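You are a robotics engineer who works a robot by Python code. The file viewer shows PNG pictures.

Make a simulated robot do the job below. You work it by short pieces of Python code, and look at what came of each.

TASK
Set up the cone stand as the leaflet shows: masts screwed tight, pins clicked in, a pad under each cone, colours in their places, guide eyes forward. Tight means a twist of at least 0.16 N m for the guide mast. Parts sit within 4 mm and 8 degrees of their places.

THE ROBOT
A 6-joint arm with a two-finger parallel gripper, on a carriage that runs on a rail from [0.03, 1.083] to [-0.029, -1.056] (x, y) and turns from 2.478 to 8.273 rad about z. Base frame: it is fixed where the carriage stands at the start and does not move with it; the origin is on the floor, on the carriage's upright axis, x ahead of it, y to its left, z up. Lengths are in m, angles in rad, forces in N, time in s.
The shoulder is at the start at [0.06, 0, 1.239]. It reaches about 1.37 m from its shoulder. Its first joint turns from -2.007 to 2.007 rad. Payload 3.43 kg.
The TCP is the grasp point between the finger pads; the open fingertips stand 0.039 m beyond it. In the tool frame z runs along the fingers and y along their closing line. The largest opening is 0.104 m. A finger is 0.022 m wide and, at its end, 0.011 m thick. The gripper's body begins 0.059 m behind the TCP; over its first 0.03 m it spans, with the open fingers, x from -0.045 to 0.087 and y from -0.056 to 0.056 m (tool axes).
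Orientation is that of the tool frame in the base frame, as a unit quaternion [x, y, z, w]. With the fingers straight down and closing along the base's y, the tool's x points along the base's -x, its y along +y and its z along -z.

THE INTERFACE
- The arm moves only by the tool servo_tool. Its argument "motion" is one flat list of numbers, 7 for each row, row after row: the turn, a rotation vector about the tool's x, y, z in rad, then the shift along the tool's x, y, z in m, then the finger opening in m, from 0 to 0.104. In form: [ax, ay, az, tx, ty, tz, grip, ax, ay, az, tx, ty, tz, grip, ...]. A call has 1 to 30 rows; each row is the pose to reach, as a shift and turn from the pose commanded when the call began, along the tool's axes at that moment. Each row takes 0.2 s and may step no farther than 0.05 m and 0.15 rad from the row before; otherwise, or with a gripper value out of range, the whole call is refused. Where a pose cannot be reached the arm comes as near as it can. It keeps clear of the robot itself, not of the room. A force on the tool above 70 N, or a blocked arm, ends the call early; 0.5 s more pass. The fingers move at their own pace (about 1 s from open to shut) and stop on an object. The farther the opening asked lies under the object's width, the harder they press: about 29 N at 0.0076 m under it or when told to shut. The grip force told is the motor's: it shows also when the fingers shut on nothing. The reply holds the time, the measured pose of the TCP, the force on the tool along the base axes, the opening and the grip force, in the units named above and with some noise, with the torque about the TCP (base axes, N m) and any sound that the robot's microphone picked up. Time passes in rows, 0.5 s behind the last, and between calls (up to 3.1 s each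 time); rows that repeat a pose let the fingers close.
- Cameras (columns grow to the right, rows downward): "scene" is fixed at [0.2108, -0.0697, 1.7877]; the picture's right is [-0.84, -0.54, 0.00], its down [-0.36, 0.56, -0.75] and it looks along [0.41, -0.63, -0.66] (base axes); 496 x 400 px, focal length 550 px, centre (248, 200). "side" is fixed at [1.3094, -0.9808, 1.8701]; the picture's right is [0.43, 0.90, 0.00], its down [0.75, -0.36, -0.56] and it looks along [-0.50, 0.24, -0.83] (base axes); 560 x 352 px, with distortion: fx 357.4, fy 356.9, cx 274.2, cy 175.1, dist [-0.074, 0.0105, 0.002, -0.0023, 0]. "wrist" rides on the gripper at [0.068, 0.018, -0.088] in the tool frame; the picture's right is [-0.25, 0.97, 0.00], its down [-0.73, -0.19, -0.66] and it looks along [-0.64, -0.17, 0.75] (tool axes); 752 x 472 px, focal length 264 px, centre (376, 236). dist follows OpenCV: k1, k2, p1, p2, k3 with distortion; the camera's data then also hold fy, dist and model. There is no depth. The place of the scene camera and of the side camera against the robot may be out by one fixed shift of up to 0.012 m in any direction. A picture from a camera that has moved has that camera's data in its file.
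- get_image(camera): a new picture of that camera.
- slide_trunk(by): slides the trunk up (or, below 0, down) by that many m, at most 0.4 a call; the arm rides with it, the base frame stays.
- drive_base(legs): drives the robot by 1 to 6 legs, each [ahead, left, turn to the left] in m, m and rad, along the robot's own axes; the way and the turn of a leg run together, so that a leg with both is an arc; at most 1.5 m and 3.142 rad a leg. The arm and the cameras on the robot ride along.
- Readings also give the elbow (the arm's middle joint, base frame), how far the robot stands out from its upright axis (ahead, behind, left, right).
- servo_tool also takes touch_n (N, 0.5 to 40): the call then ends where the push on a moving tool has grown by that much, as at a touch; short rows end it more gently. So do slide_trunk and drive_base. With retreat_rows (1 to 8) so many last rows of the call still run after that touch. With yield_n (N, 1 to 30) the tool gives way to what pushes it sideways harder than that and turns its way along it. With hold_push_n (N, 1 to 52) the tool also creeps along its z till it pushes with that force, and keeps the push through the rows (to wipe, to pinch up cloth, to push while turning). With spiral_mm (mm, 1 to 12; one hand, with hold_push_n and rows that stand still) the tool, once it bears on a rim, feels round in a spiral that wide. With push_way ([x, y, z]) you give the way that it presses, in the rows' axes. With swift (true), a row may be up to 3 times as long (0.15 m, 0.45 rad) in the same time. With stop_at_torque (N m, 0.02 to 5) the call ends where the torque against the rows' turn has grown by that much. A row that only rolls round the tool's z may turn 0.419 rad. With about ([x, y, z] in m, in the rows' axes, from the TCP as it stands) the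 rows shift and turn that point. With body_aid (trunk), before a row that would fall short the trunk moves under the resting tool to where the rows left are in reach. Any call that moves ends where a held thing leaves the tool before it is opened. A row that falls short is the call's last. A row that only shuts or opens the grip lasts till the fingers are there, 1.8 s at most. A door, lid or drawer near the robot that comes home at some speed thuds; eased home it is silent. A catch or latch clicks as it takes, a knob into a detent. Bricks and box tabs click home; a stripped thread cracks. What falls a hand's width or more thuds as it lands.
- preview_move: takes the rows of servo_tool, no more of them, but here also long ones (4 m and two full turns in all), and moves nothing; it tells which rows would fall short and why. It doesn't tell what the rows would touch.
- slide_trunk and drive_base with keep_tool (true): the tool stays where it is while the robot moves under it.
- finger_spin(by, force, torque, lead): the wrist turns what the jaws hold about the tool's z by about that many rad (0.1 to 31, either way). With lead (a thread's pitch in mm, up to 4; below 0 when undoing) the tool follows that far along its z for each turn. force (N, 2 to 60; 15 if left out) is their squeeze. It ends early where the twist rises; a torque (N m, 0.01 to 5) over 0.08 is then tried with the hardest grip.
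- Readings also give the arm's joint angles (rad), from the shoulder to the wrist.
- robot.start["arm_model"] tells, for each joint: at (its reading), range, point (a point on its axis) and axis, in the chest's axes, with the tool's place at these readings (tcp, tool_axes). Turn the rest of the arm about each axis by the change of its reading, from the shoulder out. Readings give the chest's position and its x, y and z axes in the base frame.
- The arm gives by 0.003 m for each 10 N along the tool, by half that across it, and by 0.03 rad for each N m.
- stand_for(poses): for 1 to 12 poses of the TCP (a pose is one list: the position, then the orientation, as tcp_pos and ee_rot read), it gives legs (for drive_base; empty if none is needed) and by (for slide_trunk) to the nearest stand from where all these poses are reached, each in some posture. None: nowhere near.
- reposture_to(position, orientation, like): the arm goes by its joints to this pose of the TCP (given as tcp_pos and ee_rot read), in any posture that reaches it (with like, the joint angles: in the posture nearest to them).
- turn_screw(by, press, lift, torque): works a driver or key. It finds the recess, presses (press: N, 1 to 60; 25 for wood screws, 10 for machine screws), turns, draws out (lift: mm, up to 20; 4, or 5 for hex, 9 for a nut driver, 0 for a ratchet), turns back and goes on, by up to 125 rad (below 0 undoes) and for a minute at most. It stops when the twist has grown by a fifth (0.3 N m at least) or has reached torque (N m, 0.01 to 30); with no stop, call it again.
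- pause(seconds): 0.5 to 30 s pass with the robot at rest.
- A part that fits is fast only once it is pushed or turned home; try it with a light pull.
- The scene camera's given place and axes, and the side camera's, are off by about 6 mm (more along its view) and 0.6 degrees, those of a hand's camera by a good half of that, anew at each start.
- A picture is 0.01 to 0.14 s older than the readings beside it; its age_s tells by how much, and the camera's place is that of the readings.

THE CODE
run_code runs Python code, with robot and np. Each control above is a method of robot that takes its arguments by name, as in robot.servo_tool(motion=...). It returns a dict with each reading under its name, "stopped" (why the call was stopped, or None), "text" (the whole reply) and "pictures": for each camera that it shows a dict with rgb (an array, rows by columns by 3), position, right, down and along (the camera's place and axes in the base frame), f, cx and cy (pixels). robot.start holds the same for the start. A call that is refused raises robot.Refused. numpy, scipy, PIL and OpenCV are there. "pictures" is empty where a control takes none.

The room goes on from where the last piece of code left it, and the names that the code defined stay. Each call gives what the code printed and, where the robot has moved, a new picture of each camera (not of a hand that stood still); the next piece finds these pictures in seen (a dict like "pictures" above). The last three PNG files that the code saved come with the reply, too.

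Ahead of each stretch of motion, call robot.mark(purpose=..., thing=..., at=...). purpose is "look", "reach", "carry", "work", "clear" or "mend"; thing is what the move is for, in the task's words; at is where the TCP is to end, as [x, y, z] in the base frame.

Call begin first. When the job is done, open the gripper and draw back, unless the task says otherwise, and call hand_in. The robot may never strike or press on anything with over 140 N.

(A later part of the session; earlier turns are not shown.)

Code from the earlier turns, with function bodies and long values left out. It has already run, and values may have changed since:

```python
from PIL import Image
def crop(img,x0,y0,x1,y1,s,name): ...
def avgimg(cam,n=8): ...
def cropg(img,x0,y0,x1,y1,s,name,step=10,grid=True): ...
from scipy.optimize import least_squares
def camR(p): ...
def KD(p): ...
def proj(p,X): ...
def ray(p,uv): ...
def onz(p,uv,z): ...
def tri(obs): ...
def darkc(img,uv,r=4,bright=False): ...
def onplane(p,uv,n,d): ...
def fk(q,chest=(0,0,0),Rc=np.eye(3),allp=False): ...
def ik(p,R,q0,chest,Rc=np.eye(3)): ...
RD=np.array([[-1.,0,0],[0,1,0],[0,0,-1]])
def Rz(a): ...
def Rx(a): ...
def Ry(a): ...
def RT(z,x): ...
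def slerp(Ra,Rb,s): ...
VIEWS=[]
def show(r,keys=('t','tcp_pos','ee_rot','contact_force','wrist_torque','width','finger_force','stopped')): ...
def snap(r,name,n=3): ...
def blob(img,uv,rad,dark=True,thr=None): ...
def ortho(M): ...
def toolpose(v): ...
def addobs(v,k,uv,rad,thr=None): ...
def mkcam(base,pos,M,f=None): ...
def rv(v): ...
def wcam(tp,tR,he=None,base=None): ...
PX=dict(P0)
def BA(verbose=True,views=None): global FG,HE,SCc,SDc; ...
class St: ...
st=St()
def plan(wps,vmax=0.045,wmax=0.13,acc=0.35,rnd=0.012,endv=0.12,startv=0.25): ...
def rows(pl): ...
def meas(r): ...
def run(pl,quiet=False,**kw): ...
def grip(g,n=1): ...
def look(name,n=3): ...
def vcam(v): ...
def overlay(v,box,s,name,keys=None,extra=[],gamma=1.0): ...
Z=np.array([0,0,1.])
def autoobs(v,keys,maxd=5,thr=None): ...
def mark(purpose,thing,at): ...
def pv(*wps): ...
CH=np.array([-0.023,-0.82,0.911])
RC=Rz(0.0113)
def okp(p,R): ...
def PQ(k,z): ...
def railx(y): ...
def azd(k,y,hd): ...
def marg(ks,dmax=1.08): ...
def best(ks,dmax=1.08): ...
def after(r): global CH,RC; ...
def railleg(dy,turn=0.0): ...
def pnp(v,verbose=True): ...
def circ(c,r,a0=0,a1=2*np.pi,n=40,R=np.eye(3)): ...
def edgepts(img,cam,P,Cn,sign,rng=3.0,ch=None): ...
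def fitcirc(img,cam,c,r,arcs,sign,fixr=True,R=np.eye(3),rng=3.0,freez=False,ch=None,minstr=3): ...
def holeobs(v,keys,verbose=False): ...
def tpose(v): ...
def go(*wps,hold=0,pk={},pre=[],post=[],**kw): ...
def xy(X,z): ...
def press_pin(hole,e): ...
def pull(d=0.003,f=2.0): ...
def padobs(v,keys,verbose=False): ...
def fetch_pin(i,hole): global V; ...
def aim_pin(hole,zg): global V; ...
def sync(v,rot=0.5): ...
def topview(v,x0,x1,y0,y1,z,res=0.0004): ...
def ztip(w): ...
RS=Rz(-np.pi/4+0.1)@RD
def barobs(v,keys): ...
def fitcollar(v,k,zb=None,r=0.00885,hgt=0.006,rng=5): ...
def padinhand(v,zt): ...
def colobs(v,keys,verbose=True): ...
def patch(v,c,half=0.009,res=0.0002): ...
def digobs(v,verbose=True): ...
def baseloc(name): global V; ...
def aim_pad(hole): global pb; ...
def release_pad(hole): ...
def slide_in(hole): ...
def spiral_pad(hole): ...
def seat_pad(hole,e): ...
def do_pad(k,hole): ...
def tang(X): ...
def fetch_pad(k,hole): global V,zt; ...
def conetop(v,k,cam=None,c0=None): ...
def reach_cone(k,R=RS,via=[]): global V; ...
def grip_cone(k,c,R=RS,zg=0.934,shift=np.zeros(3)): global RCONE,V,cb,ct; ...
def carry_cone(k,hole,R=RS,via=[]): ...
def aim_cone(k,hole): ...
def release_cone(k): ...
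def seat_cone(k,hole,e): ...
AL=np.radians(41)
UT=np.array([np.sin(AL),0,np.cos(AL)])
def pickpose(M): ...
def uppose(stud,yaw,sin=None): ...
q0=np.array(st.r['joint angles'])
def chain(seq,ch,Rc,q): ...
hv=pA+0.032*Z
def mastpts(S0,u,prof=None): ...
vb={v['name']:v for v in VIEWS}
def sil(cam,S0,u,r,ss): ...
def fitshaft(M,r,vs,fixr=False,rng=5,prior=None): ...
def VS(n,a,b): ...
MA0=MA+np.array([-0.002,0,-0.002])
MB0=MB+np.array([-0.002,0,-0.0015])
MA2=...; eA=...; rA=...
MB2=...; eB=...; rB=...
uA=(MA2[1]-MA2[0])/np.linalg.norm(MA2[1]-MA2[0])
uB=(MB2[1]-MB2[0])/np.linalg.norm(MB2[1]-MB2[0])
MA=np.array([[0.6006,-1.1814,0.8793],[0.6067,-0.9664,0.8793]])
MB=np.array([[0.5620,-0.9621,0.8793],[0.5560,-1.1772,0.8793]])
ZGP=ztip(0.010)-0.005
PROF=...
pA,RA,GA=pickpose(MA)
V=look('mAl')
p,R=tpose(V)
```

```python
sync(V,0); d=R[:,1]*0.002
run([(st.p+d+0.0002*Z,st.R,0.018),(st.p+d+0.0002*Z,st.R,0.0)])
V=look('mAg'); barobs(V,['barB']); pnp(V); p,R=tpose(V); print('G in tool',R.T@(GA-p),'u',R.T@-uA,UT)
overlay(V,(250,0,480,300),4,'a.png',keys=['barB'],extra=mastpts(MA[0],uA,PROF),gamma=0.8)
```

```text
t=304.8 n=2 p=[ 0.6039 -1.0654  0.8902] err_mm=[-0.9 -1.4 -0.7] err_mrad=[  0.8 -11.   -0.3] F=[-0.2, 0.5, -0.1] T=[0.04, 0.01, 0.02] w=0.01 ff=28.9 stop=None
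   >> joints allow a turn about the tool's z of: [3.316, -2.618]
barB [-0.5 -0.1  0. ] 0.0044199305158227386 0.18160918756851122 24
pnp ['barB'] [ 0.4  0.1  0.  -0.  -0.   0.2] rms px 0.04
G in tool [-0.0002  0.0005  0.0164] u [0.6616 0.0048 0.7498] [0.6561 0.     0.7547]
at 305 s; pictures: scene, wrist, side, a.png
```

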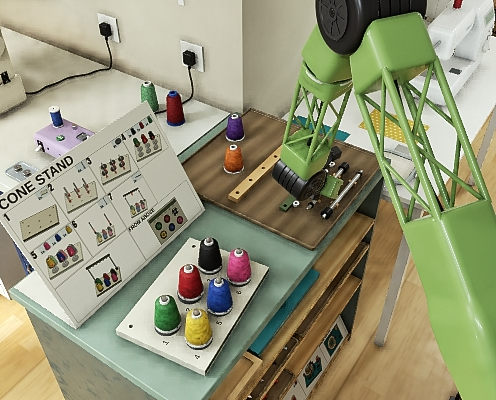

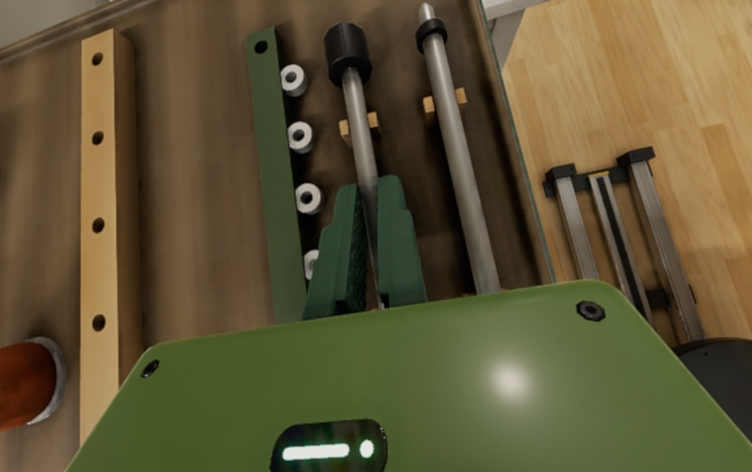

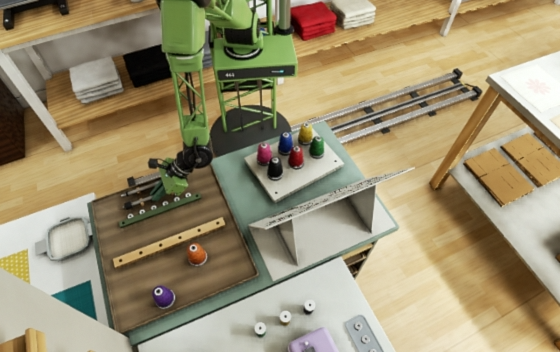

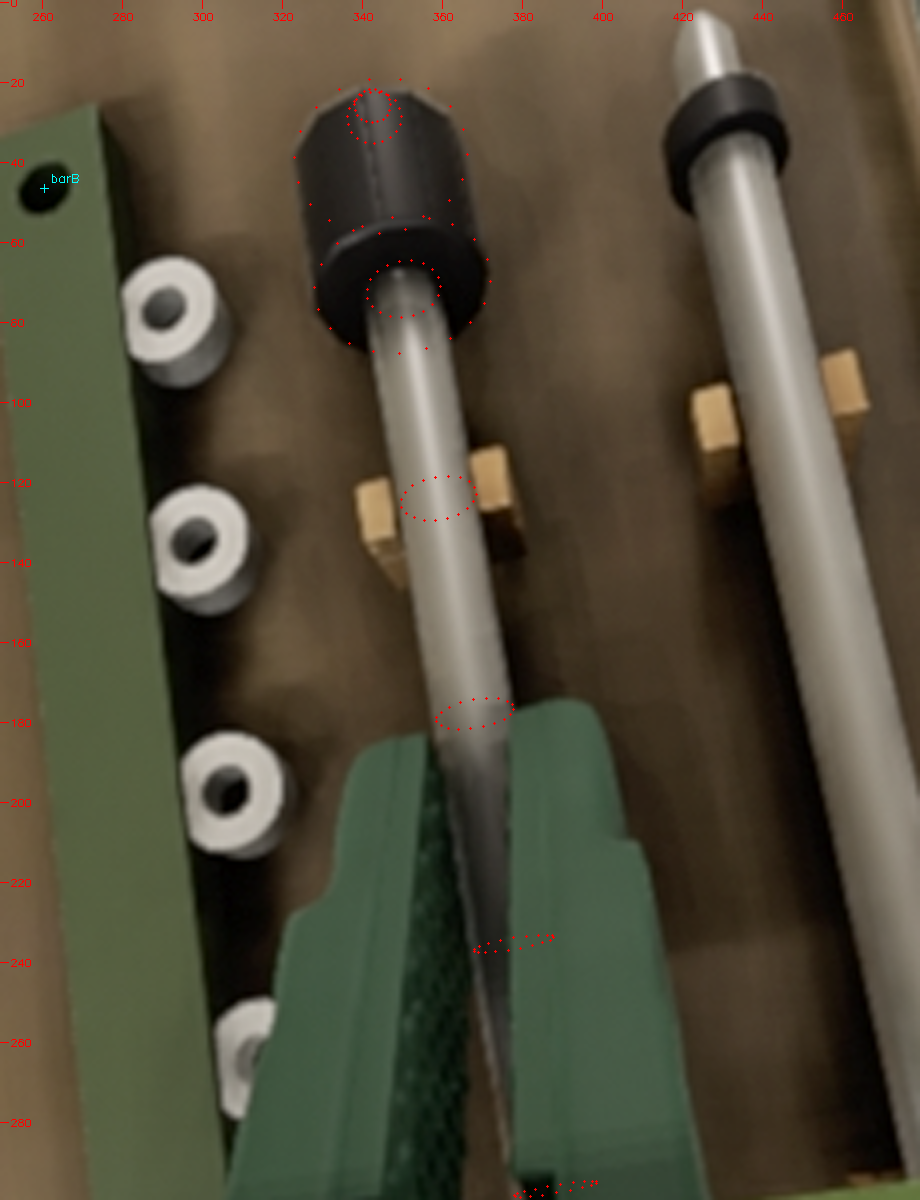

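```python
for k in ['scene','side','wrist']:
    Image.fromarray(avgimg(k,1).astype(np.uint8) if False else robot.get_image(camera=k)['pictures'][k]['rgb']).save(k+'.png')
```

```text
at 305 s; pictures: scene.png, side.png, wrist.png
```

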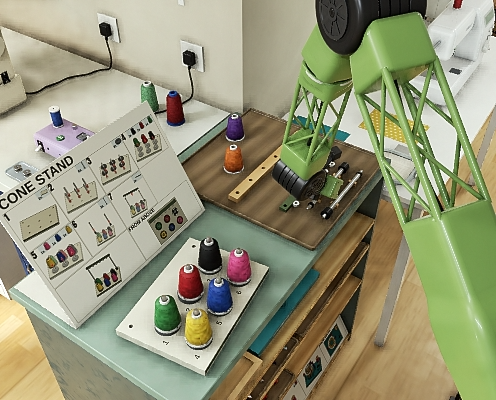

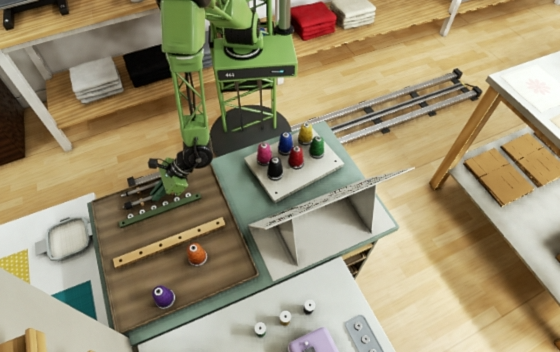

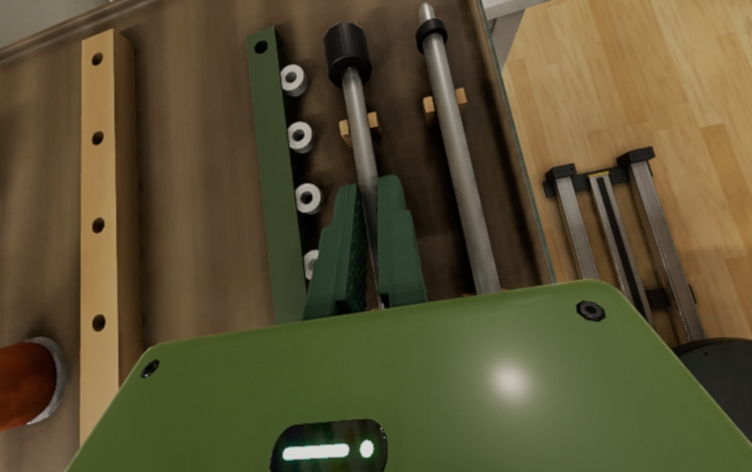

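```python
Gt=np.array([-0.0002,0.0005,0.0164]); ut=np.array([0.6616,0.003,0.7498]); ut/=np.linalg.norm(ut)
def upp(stud,yaw,Gt_=None,ut_=None,sg=0.104):
    G_=Gt if Gt_ is None else Gt_; u_=ut if ut_ is None else ut_
    R0=Rz(yaw)@RD@Ry(-AL); a=np.cross(R0@u_,-Z); R=rv(a)@R0
    return np.array(stud)-R@(G_+sg*u_),R
YA=np.radians(112)
ph,Rh=upp(PX['mR']+Z*0.012,YA)
p0,R0=st.p.copy(),st.R.copy()
wps=[(p0+Z*0.035,R0,0),(p0+np.array([0.005,0.02,0.075]),slerp(R0,Rh,0.1),0),(xy(p0*0.55+ph*0.45,1.03),slerp(R0,Rh,0.62),0),(ph+np.array([0,-0.02,0.03]),Rh,0),(ph,Rh,0)]
pl=plan(wps,vmax=0.04,wmax=0.12)
print(len(pl))
for p,R,g in pl:
    S=p+R@(Gt+0.104*ut); T=p+R@(Gt-0.111*ut)
    print(p.round(3),'stud',S.round(3),'tip',T.round(3))
print(robot.preview_move(motion=rows(pl[:30]))['text'])
chain([('now',p0,R0)]+[(str(i),w[0],w[1]) for i,w in enumerate(wps)]+[('y%d'%y,*upp(PX['mR'],np.radians(y))) for y in (112,80,50,20,5)],CH,RC.T,np.array(st.r['joint angles']))
```

```text
18
[ 0.605 -1.064  0.907] stud [ 0.601 -1.18   0.897] tip [ 0.607 -0.965  0.896]
[ 0.606 -1.059  0.936] stud [ 0.603 -1.174  0.921] tip [ 0.607 -0.96   0.928]
[ 0.61  -1.044  0.963] stud [ 0.61  -1.157  0.935] tip [ 0.609 -0.945  0.966]
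[ 0.619 -1.026  0.974] stud [ 0.62  -1.136  0.934] tip [ 0.616 -0.928  0.989]
[ 0.628 -1.008  0.983] stud [ 0.631 -1.113  0.931] tip [ 0.624 -0.912  1.009]
[ 0.638 -0.99   0.992] stud [ 0.642 -1.088  0.929] tip [ 0.632 -0.898  1.028]
[ 0.647 -0.972  1.001] stud [ 0.652 -1.062  0.927] tip [ 0.64  -0.885  1.047]
[ 0.657 -0.954  1.01 ] stud [ 0.662 -1.035  0.926] tip [ 0.648 -0.872  1.066]
[ 0.667 -0.936  1.019] stud [ 0.671 -1.007  0.926] tip [ 0.657 -0.861  1.084]
[ 0.676 -0.918  1.027] stud [ 0.681 -0.977  0.927] tip [ 0.667 -0.851  1.101]
[ 0.691 -0.89   1.031] stud [ 0.695 -0.939  0.925] tip [ 0.682 -0.833  1.111]
[ 0.708 -0.859  1.033] stud [ 0.711 -0.895  0.922] tip [ 0.699 -0.811  1.119]
[ 0.725 -0.828  1.034] stud [ 0.726 -0.852  0.92 ] tip [ 0.717 -0.79   1.126]
[ 0.742 -0.797  1.036] stud [ 0.741 -0.808  0.92 ] tip [ 0.735 -0.77   1.131]
[ 0.758 -0.768  1.037] stud [ 0.755 -0.766  0.921] tip [ 0.753 -0.751  1.135]
[ 0.768 -0.745  1.03 ] stud [ 0.764 -0.735  0.914] tip [ 0.764 -0.734  1.129]
[ 0.769 -0.733  1.016] stud [ 0.764 -0.723  0.9  ] tip [ 0.764 -0.723  1.115]
[ 0.769 -0.728  1.008] stud [ 0.765 -0.718  0.892] tip [ 0.765 -0.718  1.107]
every row is in reach
now      [ 0.23  0.78  2.11 -1.9   0.75 -0.33] min|j6| 9 maxstep 0 True
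0        [ 0.23  0.73  2.1  -1.84  0.73 -0.41] min|j6| 0.73 maxstep 0.01 True
1        [ 0.23  0.65  2.07 -1.55  0.58 -0.75] min|j6| 0.58 maxstep 0.05 True
2        [ 0.2   0.6   1.8   0.04  0.89 -2.38] min|j6| 0.5 maxstep 0.28 True
3        [ 0.07  0.73  1.62  0.49  1.38 -2.62] min|j6| 0.95 maxstep 0.07 True
4        [ 0.05  0.75  1.66  0.5   1.32 -2.63] min|j6| 1.32 maxstep 0.01 True
y112     [ 0.05  0.76  1.66  0.51  1.31 -2.64] min|j6| 1.31 maxstep 0.0 True
y80      [ 0.11  0.69  1.85  0.84  1.03 -2.46] min|j6| 1.03 maxstep 0.05 True
y50      [ 0.11  0.62  2.03  1.25  0.74 -2.41] min|j6| 0.74 maxstep 0.06 True
y20      [ 0.05  0.56  2.19  1.92  0.5  -2.57] min|j6| 0.5 maxstep 0.1 True
y5       [-0.01  0.55  2.23  2.4   0.42 -2.78] min|j6| 0.42 maxstep 0.07 True
at 305 s; pictures: scene, wrist, side
```

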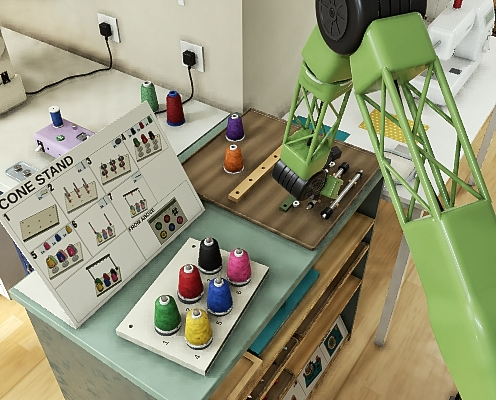

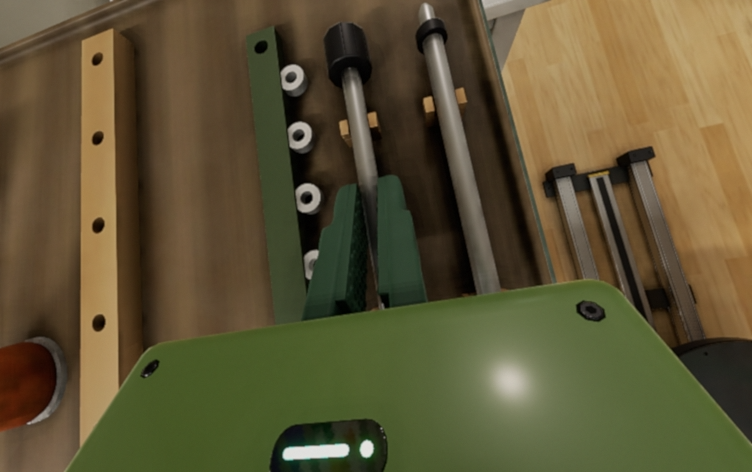

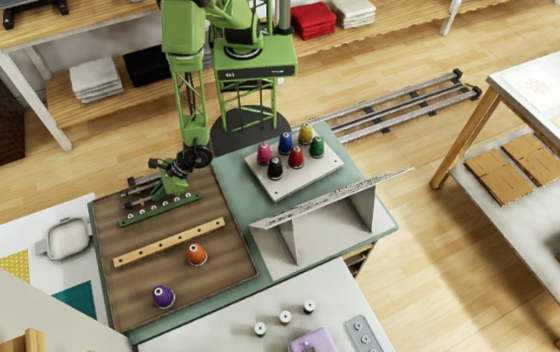

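```python
mark('carry','guide mast (first) to its hole in the base',ph)
r=run(pl+[pl[-1]])
print(r['text'])
V=look('mAh')
```

```text
t=309.0 n=19 p=[ 0.7679 -0.7292  1.009 ] err_mm=[-1.2 -1.   0.7] err_mrad=[ 0.  -9.2 -0.4] F=[-0.6, -0.9, -0.1] T=[0.0, -0.01, 0.02] w=0.01 ff=29.0 stop=None
   >> joints allow a turn about the tool's z of: [5.585, -0.349]
t: 309.0
tcp_pos: [0.7673, -0.73, 1.0089]
ee_rot: [0.777, -0.522, -0.289, -0.201]
contact_force: [-0.6, -0.9, -0.1]
wrist_torque: [0.0, -0.01, 0.02]
width: 0.01
finger_force: 29.0
joint angles: [0.056, 0.745, 0.0, 1.667, 0.508, 1.314, -2.641]
elbow: [0.5043, -0.7263, 1.483]
joints allow a turn about the tool's z of: [5.585, -0.349]
trunk travel left (down, up): [-0.622, 0.368]
robot x, y, heading: [-0.015, -0.5107, -0.35]
stands out: [0.974, 0.703, 1.773, 0.78]
chest position: [-0.0139, -0.5098, 1.0057]
chest axes: [[0.94, -0.3412, -0.0001], [0.3412, 0.94, 0.0], [0.0001, 0.0, 1.0]]
at 309 s; pictures: scene, wrist, side
```

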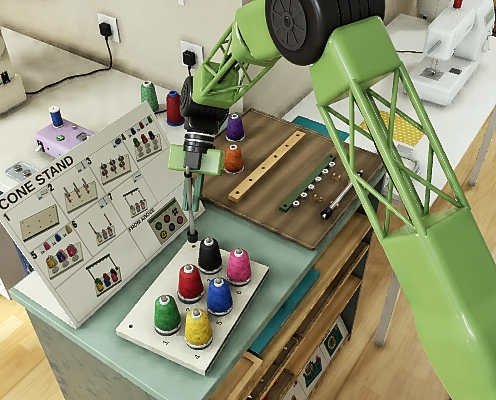

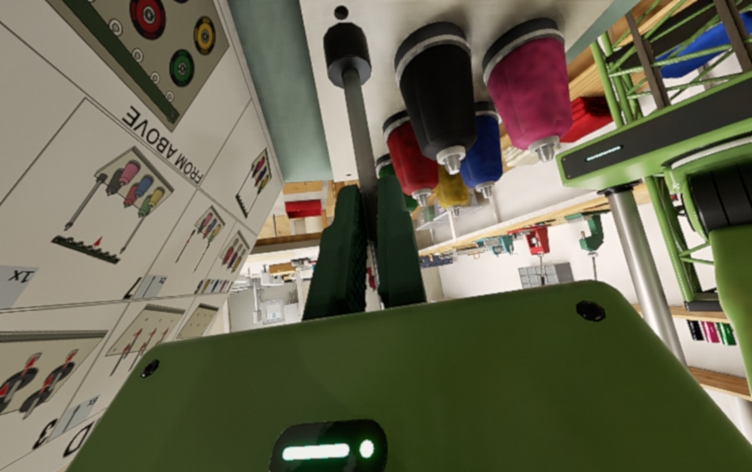

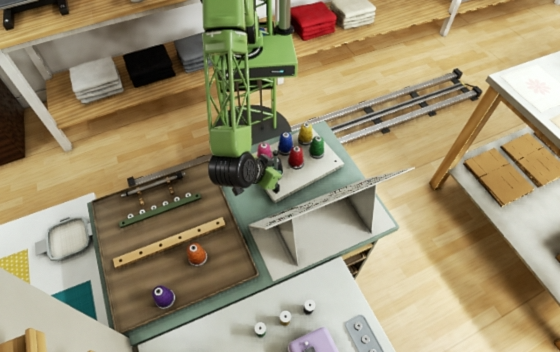

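```python
holeobs(V,['mR','mL'],True)
pnp(V)
p,R=tpose(V)
S=p+R@(Gt+0.104*ut); u=-R@ut
print('stud',S,'u',u,'hole',PX['mR'])
overlay(V,(300,0,420,200),5,'a.png',keys=['mR','mL'],extra=list(mastpts(S,u,[(0,0.003),(0.009,0.012),(0.029,0.012),(0.029,0.005),(0.06,0.005),(0.08,0.005)])),gamma=0.6)
overlay(V,(380,0,600,230),4,'b.png',keys=['t1','t2','t3','t4','t5','t6'],gamma=0.8)
sc=avgimg('scene',4); cropg(sc['rgb'],160,160,230,260,9,'c.png')
```

```text
mL [-1.8  5.1  0. ] 3.87 0.16 24 True
pnp ['mL'] [ 0.7 -0.2 -1.4 -0.7 -0.3 -0.5] rms px 0.23
stud [ 0.7651 -0.7195  0.8914] u [-0.0096  0.0007  1.    ] hole [ 0.7645 -0.7182  0.8801]
at 309 s; pictures: a.png, b.png, c.png
```

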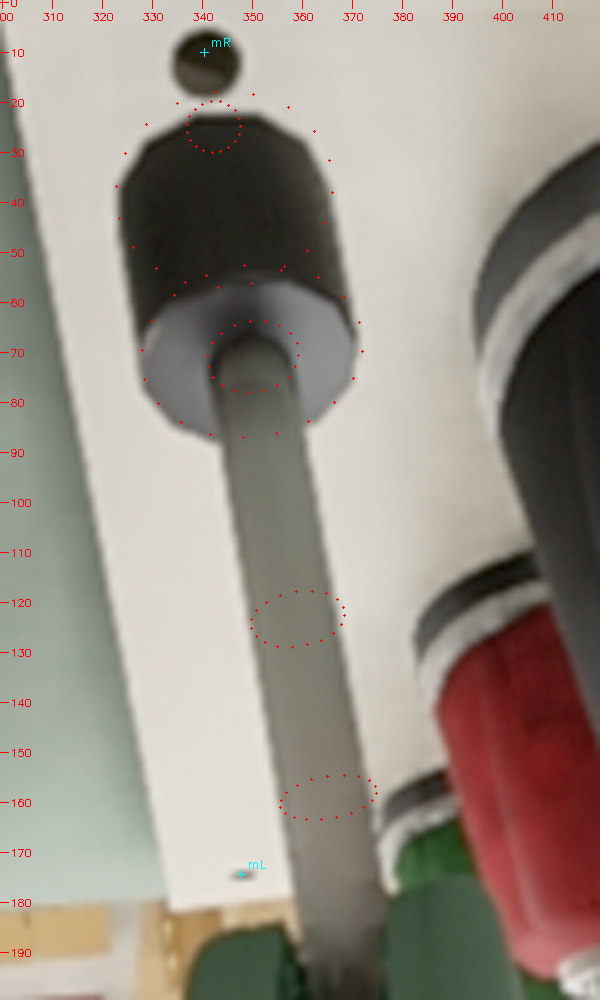

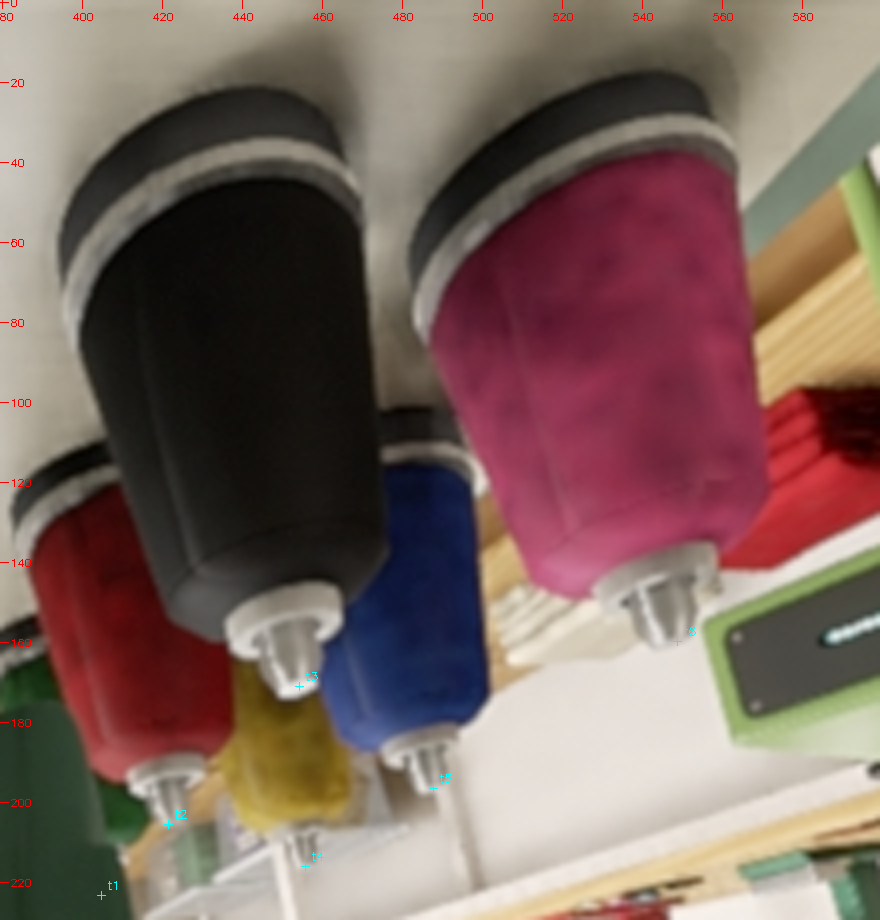

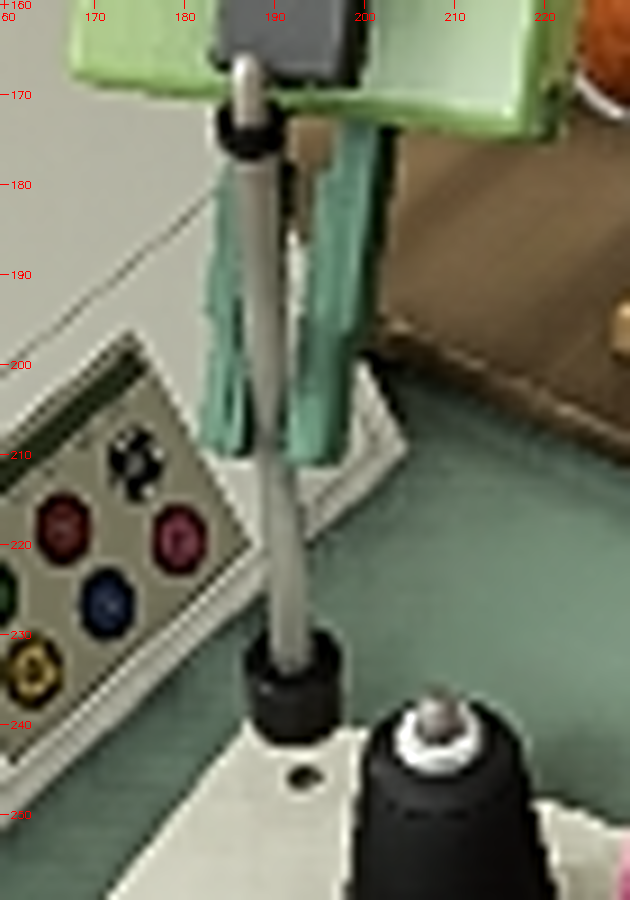

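```python
from scipy.spatial import ConvexHull
def knobedges(img,cam,S,u,r,s0,s1,rng,use):
    a=np.cross(u,[1,0,0.01]); a/=np.linalg.norm(a); Rm=np.array([a,np.cross(u,a),u]).T
    w=Rm.T@(cam['position']-S); a0=np.arctan2(w[1],w[0])
    out={}
    out['bot']=(circ(S+s0*u,r,a0-1.35,a0+1.35,24,Rm),S+s0*u)
    out['topn']=(circ(S+s1*u,r,a0-1.35,a0+1.35,24,Rm),S+s1*u)
    out['topf1']=(circ(S+s1*u,r,a0+1.6,a0+2.45,8,Rm),S+s1*u)
    out['topf2']=(circ(S+s1*u,r,a0-2.45,a0-1.6,8,Rm),S+s1*u)
    Ps,C=sil(cam,S,u,r,np.linspace(s0+0.002,s1-0.002,10)); out['sl']=(Ps[0],C); out['sr']=(Ps[1],C)
    return [out[k] for k in use]
def fitknob(S,u,vs,r=0.0115,s0=0.009,s1=0.029,free=(1,1,1,1,1)):
    S=S.copy(); free=np.array(free,float)
    for it in range(4):
        D=[]
        for img,cam,use,wt in vs:
            for j,(P,C) in enumerate(knobedges(img,cam,S,u,r,s0,s1,0,use)):
                e,N,s_=edgepts(img,cam,P,C,0,(4 if cam['f']<300 else 2) if it<2 else 1.5); D.append((img,cam,use,j,e,N,s_>3,wt))
        def un(x): x=x*free; return S+x[:3],r+x[3],s1+x[4]
        def f(x):
            SS,rr,ss1=un(x); return np.concatenate([wt*((proj(cam,knobedges(img,cam,SS,u,rr,s0,ss1,0,use)[j][0])-e)*N).sum(1)[w] for img,cam,use,j,e,N,w,wt in D]+[x*30])
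        s=least_squares(f,np.zeros(5),loss='soft_l1',f_scale=0.4,x_scale=0.001); S,r,s1=un(s.x)
    return S,r,s1,np.median(np.abs(s.fun))
def shiftcam(cam,X,U):
    """rotate cam a little so that X projects at U"""
    c=dict(cam); a=X-c['position']; a/=np.linalg.norm(a); b=ray(cam,U[0],U[1]) if True else None
    b=np.array(b).reshape(-1)[-3:]; b=b/np.linalg.norm(b); Rm=rv(np.cross(b,a))
    for k in('right','down','along'): c[k]=Rm@np.array(c[k])
    return c
print(SCc.keys())
cw=vcam(V)
c,r_,e,n=fitcirc(V['rgb'],cw,PX['mR'],0.0037,[(0,6.03)],+1,fixr=False,rng=4,minstr=12); print(c,r_,e,n,proj(cw,c))
c2,r2,e,n=fitcirc(sc['rgb'],SCc,PX['mR'],0.0037,[(0,6.03)],+1,fixr=False,rng=2,minstr=5); print(c2,r2,e,n,proj(SCc,c2))
```

```text
dict_keys(['f', 'cx', 'cy', 'position', 'right', 'down', 'along', 'rgb'])
[ 0.7642 -0.7168  0.8801] 0.004069961049554654 0.08148748160136265 24 [[340.8298  12.5332]]
[ 0.7639 -0.7187  0.8801] 0.004165028515215453 0.11214528880409098 24 [[193.3839 245.8584]]
at 309 s; pictures: none, as the robot has not moved
```

```python
def movecam(cam,d):
    c=dict(cam); c['position']=np.array(cam['position'])+d; return c
cw2=movecam(cw,PX['mR']-c); cs2=movecam(SCc,PX['mR']-c2)
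usew=['bot','topn','topf1','topf2','sl','sr']; uses=['bot','sl','sr']
print('pred',S)
for vs in ([(V['rgb'],cw2,usew,1)],[(V['rgb'],cw2,usew,1),(sc['rgb'],cs2,uses,1.5)]):
    S1,r1,s1,e=fitknob(S,u,vs); print(S1,(S1-PX['mR'])*1000,r1,s1,e)
    S1,r1,s1,e=fitknob(S,u,vs,free=(1,1,0,1,1)); print(' fixed z',S1,(S1-PX['mR'])*1000,r1,s1,e)
M0=np.array([S,S+0.215*u])
M1,rr,e=fitshaft(M0,0.005,[(V['rgb'],cw2,np.linspace(0.05,0.085,12)),(sc['rgb'],cs2,np.r_[np.linspace(0.04,0.08,8),np.linspace(0.12,0.18,10)])],rng=2,prior=lambda MM:(MM[0]-S1)[:2]/0.0005)
print(M1,rr,e,(M1[1]-M1[0])/0.215)
```

```text
pred [ 0.7651 -0.7195  0.8914]
[ 0.7655 -0.719   0.8917] [ 0.9923 -0.7779 11.5467] 0.011977546602275613 0.028257073329509576 0.302109554807388
 fixed z [ 0.7654 -0.7188  0.8914] [ 0.9389 -0.5314 11.2946] 0.012000836434534472 0.028294534454019735 0.30210932963491893
[ 0.7657 -0.7196  0.8922] [ 1.1901 -1.3301 12.0813] 0.011866669531447684 0.02828910640935791 0.30121459747719603
 fixed z [ 0.7656 -0.7191  0.8914] [ 1.1123 -0.8519 11.2946] 0.01178581374075339 0.028790665867643398 0.42253559733159335
[[ 0.7656 -0.719   0.8914]
 [ 0.763  -0.7193  1.1064]] 0.004779817482534609 0.19358341602176937 [-0.0121 -0.0015  0.9999]
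at 309 s; pictures: none, as the robot has not moved
```

```python
Sa=np.array([0.7656,-0.7191,0.8917]); pa,Ra=tpose(V)
sinA=Ra.T@(Sa-pa); uinA=Ra.T@(-np.array([-0.011,-0.0005,1.0])); uinA/=np.linalg.norm(uinA); print(sinA,uinA)
dR=Ry(0.009); Rn=dR@st.R
d=xy(PX['mR']-Sa,0)+(Sa-pa)-dR@(Sa-pa)
pn=st.p+d
mark('carry','guide mast (first) into its hole',pn-Z*0.014)
pl=[(st.p+d*0.6-Z*0.003,slerp(st.R,Rn,0.6),0),(pn-Z*0.006,Rn,0),(pn-Z*0.0085,Rn,0)]+[(pn-Z*z,Rn,0) for z in np.arange(0.010,0.0181,0.001)]
r=run(pl,touch_n=3)
V=look('mAi'); p,R=tpose(V); print('stud',p+R@sinA, 'u',R@uinA)
```

```text
[0.0683 0.0002 0.0943] [0.6612 0.0012 0.7502]
t=311.5 n=12 p=[ 0.7688 -0.7296  0.9966] err_mm=[-0.2 -2.2  6.3] err_mrad=[-0.4 -8.9 -1.6] F=[-0.7, -0.5, -0.1] T=[0.03, 0.01, -0.03] w=0.01 ff=29.0 stop=stopped in row 10: the force on the tool changed by as much as was asked; the commanded pose now lies on the row's line, as far along as the tool got
   >> joints allow a turn about the tool's z of: [5.585, -0.349]
   >> stopped in row 10: the force on the tool changed by as much as was asked; the commanded pose now lies on the row's line, as far along as the tool got
stud [ 0.7647 -0.7192  0.8807] u [ 0.0013  0.0008 -1.    ]
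at 312 s; pictures: scene, wrist, side
```

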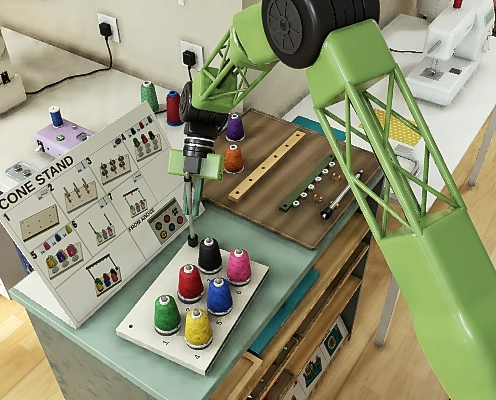

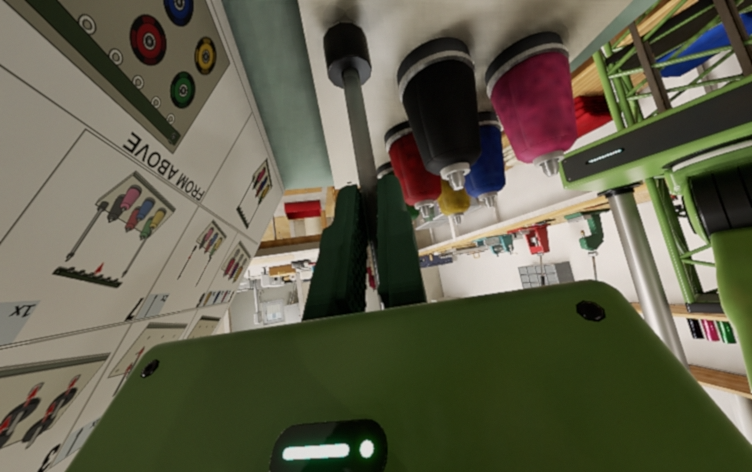

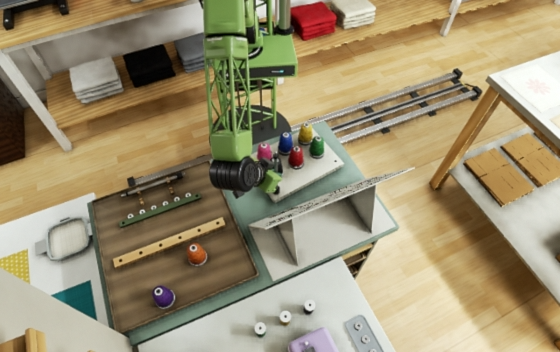

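```python
print(st.r['text'])
sc=avgimg('scene',6); cropg(sc['rgb'],175,220,215,260,18,'c.png')
S=p+R@sinA; u=-R@uinA
cw=vcam(V); cw2=movecam(cw,PX['mR']-c)
for vs in ([(V['rgb'],cw2,usew,1)],[(V['rgb'],cw2,usew,1),(sc['rgb'],cs2,uses,1.5)],[(sc['rgb'],cs2,uses,1.5)]):
    S1,r1,s1,e=fitknob(S,u,vs,r=0.0119,s1=0.0283,free=(1,1,len(vs)-1,0,0)); print(S1,(S1-PX['mR'])*1000,r1,s1,e)
overlay(V,(310,0,390,100),9,'a.png',keys=['mR'],extra=list(circ(PX['mR'],0.004)),gamma=0.6)
```

```text
t: 311.5
tcp_pos: [0.768, -0.7297, 0.9965]
ee_rot: [0.775, -0.524, -0.292, -0.198]
contact_force: [-0.7, -0.5, -0.1]
wrist_torque: [0.03, 0.01, -0.03]
width: 0.01
finger_force: 29.0
joint angles: [0.054, 0.761, 0.0, 1.667, 0.508, 1.307, -2.642]
elbow: [0.5094, -0.7327, 1.4739]
joints allow a turn about the tool's z of: [5.585, -0.349]
trunk travel left (down, up): [-0.622, 0.368]
robot x, y, heading: [-0.015, -0.5107, -0.35]
stands out: [0.977, 0.703, 1.773, 0.78]
chest position: [-0.014, -0.5098, 1.0057]
chest axes: [[0.94, -0.3412, 0.0], [0.3412, 0.94, 0.0], [0.0, 0.0, 1.0]]
stopped in row 10: the force on the tool changed by as much as was asked; the commanded pose now lies on the row's line, as far along as the tool got
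[ 0.7647 -0.7191  0.8807] [ 0.1946 -0.8823  0.5293] 0.0119 0.0283 0.3071943340743658
[ 0.7647 -0.7187  0.8803] [ 0.1551 -0.4731  0.1652] 0.0119 0.0283 0.44019486382915235
[ 0.7655 -0.7182  0.8807] [1.0277 0.011  0.5293] 0.0119 0.0283 0.20506275130014123
at 312 s; pictures: c.png, a.png
```

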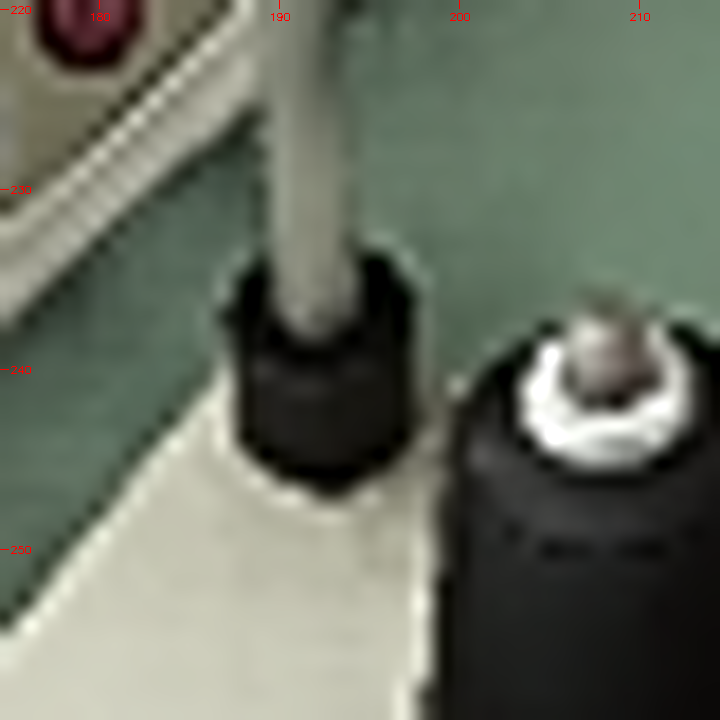

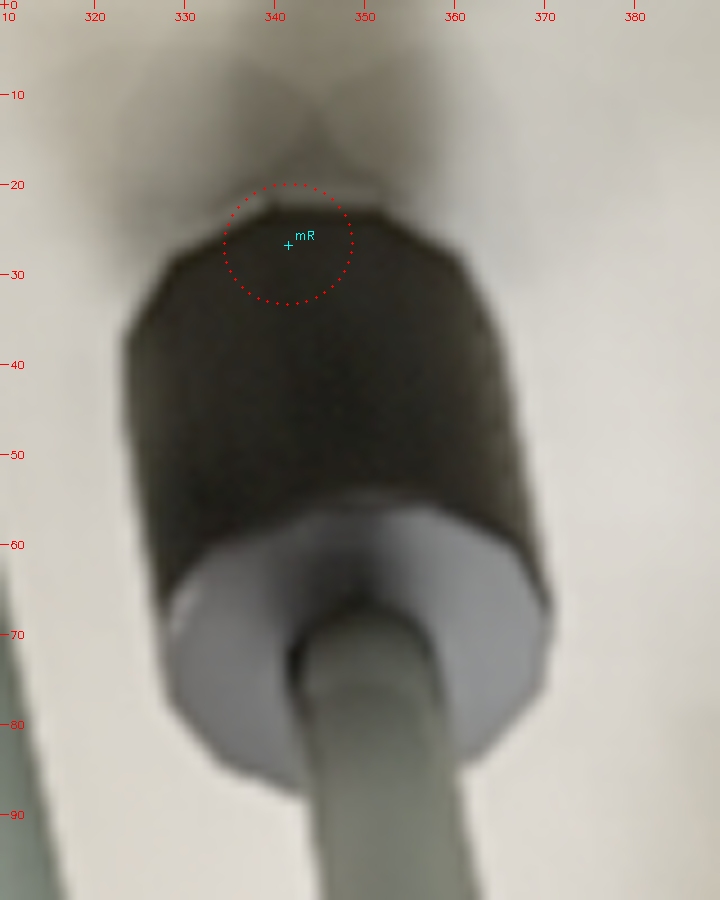

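```python
st.R=st.R; 
mark('work','guide mast (first): seat its threaded end in the hole',st.p-Z*0.002)
pw=[float(x) for x in st.R.T@(-Z)]
r=run([(st.p,st.R,0)]*3,hold_push_n=8,spiral_mm=2,push_way=pw)
V=look('mAj'); p,R=tpose(V); S=p+R@sinA; u=-R@uinA; print('stud',S,'u',u)
sc=avgimg('scene',6); cropg(sc['rgb'],175,220,215,260,18,'c.png')
cw=vcam(V); cw2=movecam(cw,PX['mR']-c)
for vs in ([(V['rgb'],cw2,usew,1)],[(V['rgb'],cw2,usew,1),(sc['rgb'],cs2,uses,1.5)],[(sc['rgb'],cs2,uses,1.5)]):
    S1,r1,s1,e=fitknob(S,u,vs,r=0.0119,s1=0.0283,free=(1,1,len(vs)-1,0,0)); print(S1,(S1-PX['mR'])*1000,r1,s1,e)
```

```text
t=315.4 n=3 p=[ 0.7679 -0.7293  0.9928] err_mm=[-0.8  0.3 -3.8] err_mrad=[-0.6  0.8  6.1] F=[0.8, 1.5, 0.0] T=[0.01, 0.01, -0.01] w=0.01 ff=28.5 stop=stopped in row 3: it sank and bears again, or is held from two sides; the commanded pose is now the measured one
   >> mean force: [-2.35, 1.6, 5.89]
   >> joints allow a turn about the tool's z of: [5.585, -0.349]
   >> the tool went since the first touch: [0.0, 0.0001, 0.0]
   >> stopped in row 3: it sank and bears again, or is held from two sides; the commanded pose is now the measured one
stud [ 0.7637 -0.719   0.8769] u [-0.0006 -0.0006  1.    ]
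[ 0.7636 -0.7191  0.8769] [-0.8671 -0.8634 -3.2232] 0.0119 0.0283 0.29712521470750264
[ 0.7635 -0.7182  0.8761] [-0.9543  0.0126 -4.051 ] 0.0119 0.0283 0.4928192243430767
[ 0.7646 -0.7171  0.8769] [ 0.1217  1.1012 -3.2232] 0.0119 0.0283 0.4208516697948447
at 315 s; pictures: scene, wrist, side, c.png
```

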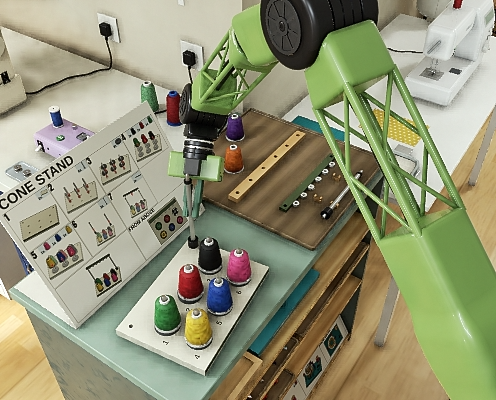

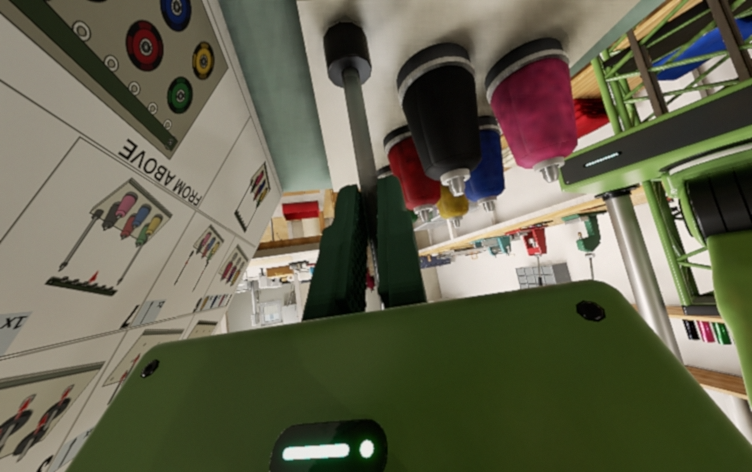

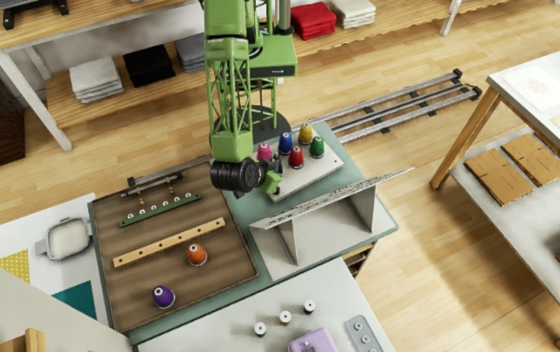

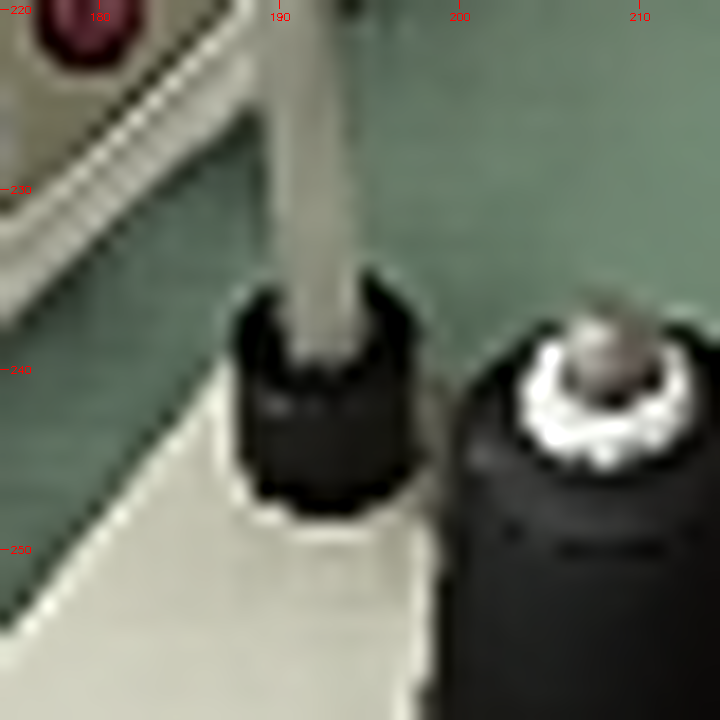

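```python
st.R=st.mR
def swing(ax,ang,wmax=0.13,lead=0.00125):
    p0,R0=st.p.copy(),st.R.copy(); n=int(np.ceil(abs(ang)/wmax))+3
    w=np.minimum(1,np.minimum((np.arange(n)+1)/3.,(n-np.arange(n))/3.)); s=np.cumsum(w)/w.sum()
    return [(ax+Rz(ang*t)@(p0-ax)+Z*lead*ang*t/2/np.pi,Rz(ang*t)@R0,st.g) for t in s]
ax=np.array([0.7640,-0.7187,0.88])
pl=swing(ax,-np.radians(95))
t=robot.preview_move(motion=rows(pl))['text']; print(t)
if 'every row' in t:
    mark('work','guide mast (first): start its thread',pl[-1][0])
    pw=[float(x) for x in st.R.T@(-Z)]
    r=run(pl+[pl[-1]],hold_push_n=4,push_way=pw)
    print(r['text'])
    V=look('mAk'); p,R=tpose(V); S=p+R@sinA; u=-R@uinA; print('stud',S,'u',u)
```

```text
every row is in reach
t=318.9 n=17 p=[ 0.7528 -0.7216  0.9918] err_mm=[-0.3  0.1 -0.6] err_mrad=[ 0.5 -6.9  1.8] F=[4.9, 1.3, 4.0] T=[0.21, -0.19, 0.01] w=0.01 ff=29.0 stop=None
   >> joints allow a turn about the tool's z of: [5.585, -0.349]
t: 318.9
tcp_pos: [0.7528, -0.7223, 0.9924]
ee_rot: [-0.142, 0.923, 0.053, 0.353]
contact_force: [4.9, 1.3, 4.0]
wrist_torque: [0.21, -0.19, 0.01]
width: 0.01
finger_force: 29.0
joint angles: [0.04, 0.567, 0.0, 2.204, 2.03, 0.492, -2.637]
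elbow: [0.4225, -0.6835, 1.5629]
joints allow a turn about the tool's z of: [5.585, -0.349]
trunk travel left (down, up): [-0.622, 0.368]
robot x, y, heading: [-0.015, -0.5107, -0.348]
stands out: [0.82, 0.703, 1.773, 0.78]
chest position: [-0.014, -0.5096, 1.0057]
chest axes: [[0.94, -0.3412, 0.0001], [0.3412, 0.94, -0.0002], [0.0, 0.0002, 1.0]]
stud [ 0.7642 -0.7182  0.876 ] u [-0.0075  0.0002  1.    ]
at 319 s; pictures: scene, wrist, side
```

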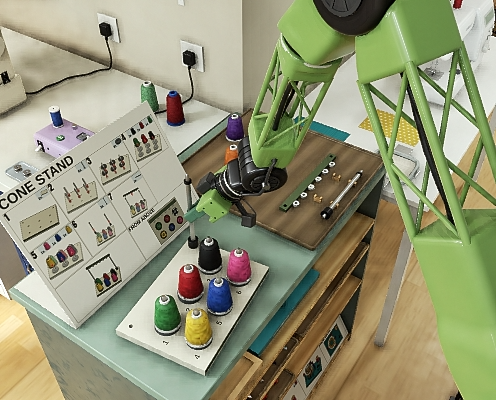

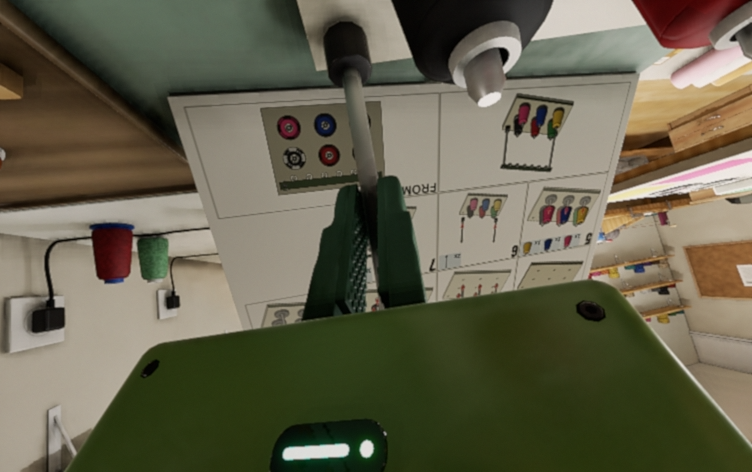

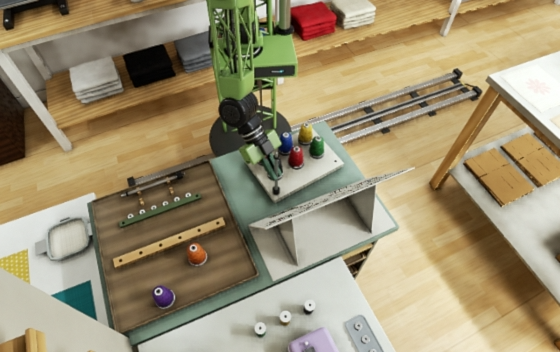

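```python
st.R=pl[-1][1]
p0=st.p.copy(); d=np.array([0.0007,0.0002,0.0018])
mark('work','guide mast (first): light pull to check the thread',p0+d)
r=run([(p0+d*0.5,st.R,0),(p0+d,st.R,0),(p0+d,st.R,0),(p0+d,st.R,0)])
V=look('mAl'); p,R=tpose(V); S=p+R@sinA; u=-R@uinA; print('stud',S,'u',u)
sc=avgimg('scene',6); cropg(sc['rgb'],165,165,225,260,9,'c.png')
```

```text
t=319.8 n=4 p=[ 0.7531 -0.7211  0.9922] err_mm=[-0.4  0.2 -1.4] err_mrad=[ 1.2 -3.8  4.2] F=[-0.3, 0.2, -3.9] T=[0.13, -0.09, -0.01] w=0.01 ff=30.0 stop=None
   >> mean force: [-0.9, 0.6, -4.29]
   >> joints allow a turn about the tool's z of: [5.585, -0.349]
stud [ 0.7642 -0.7177  0.8764] u [-0.0044 -0.0005  1.    ]
at 320 s; pictures: scene, wrist, side, c.png
```

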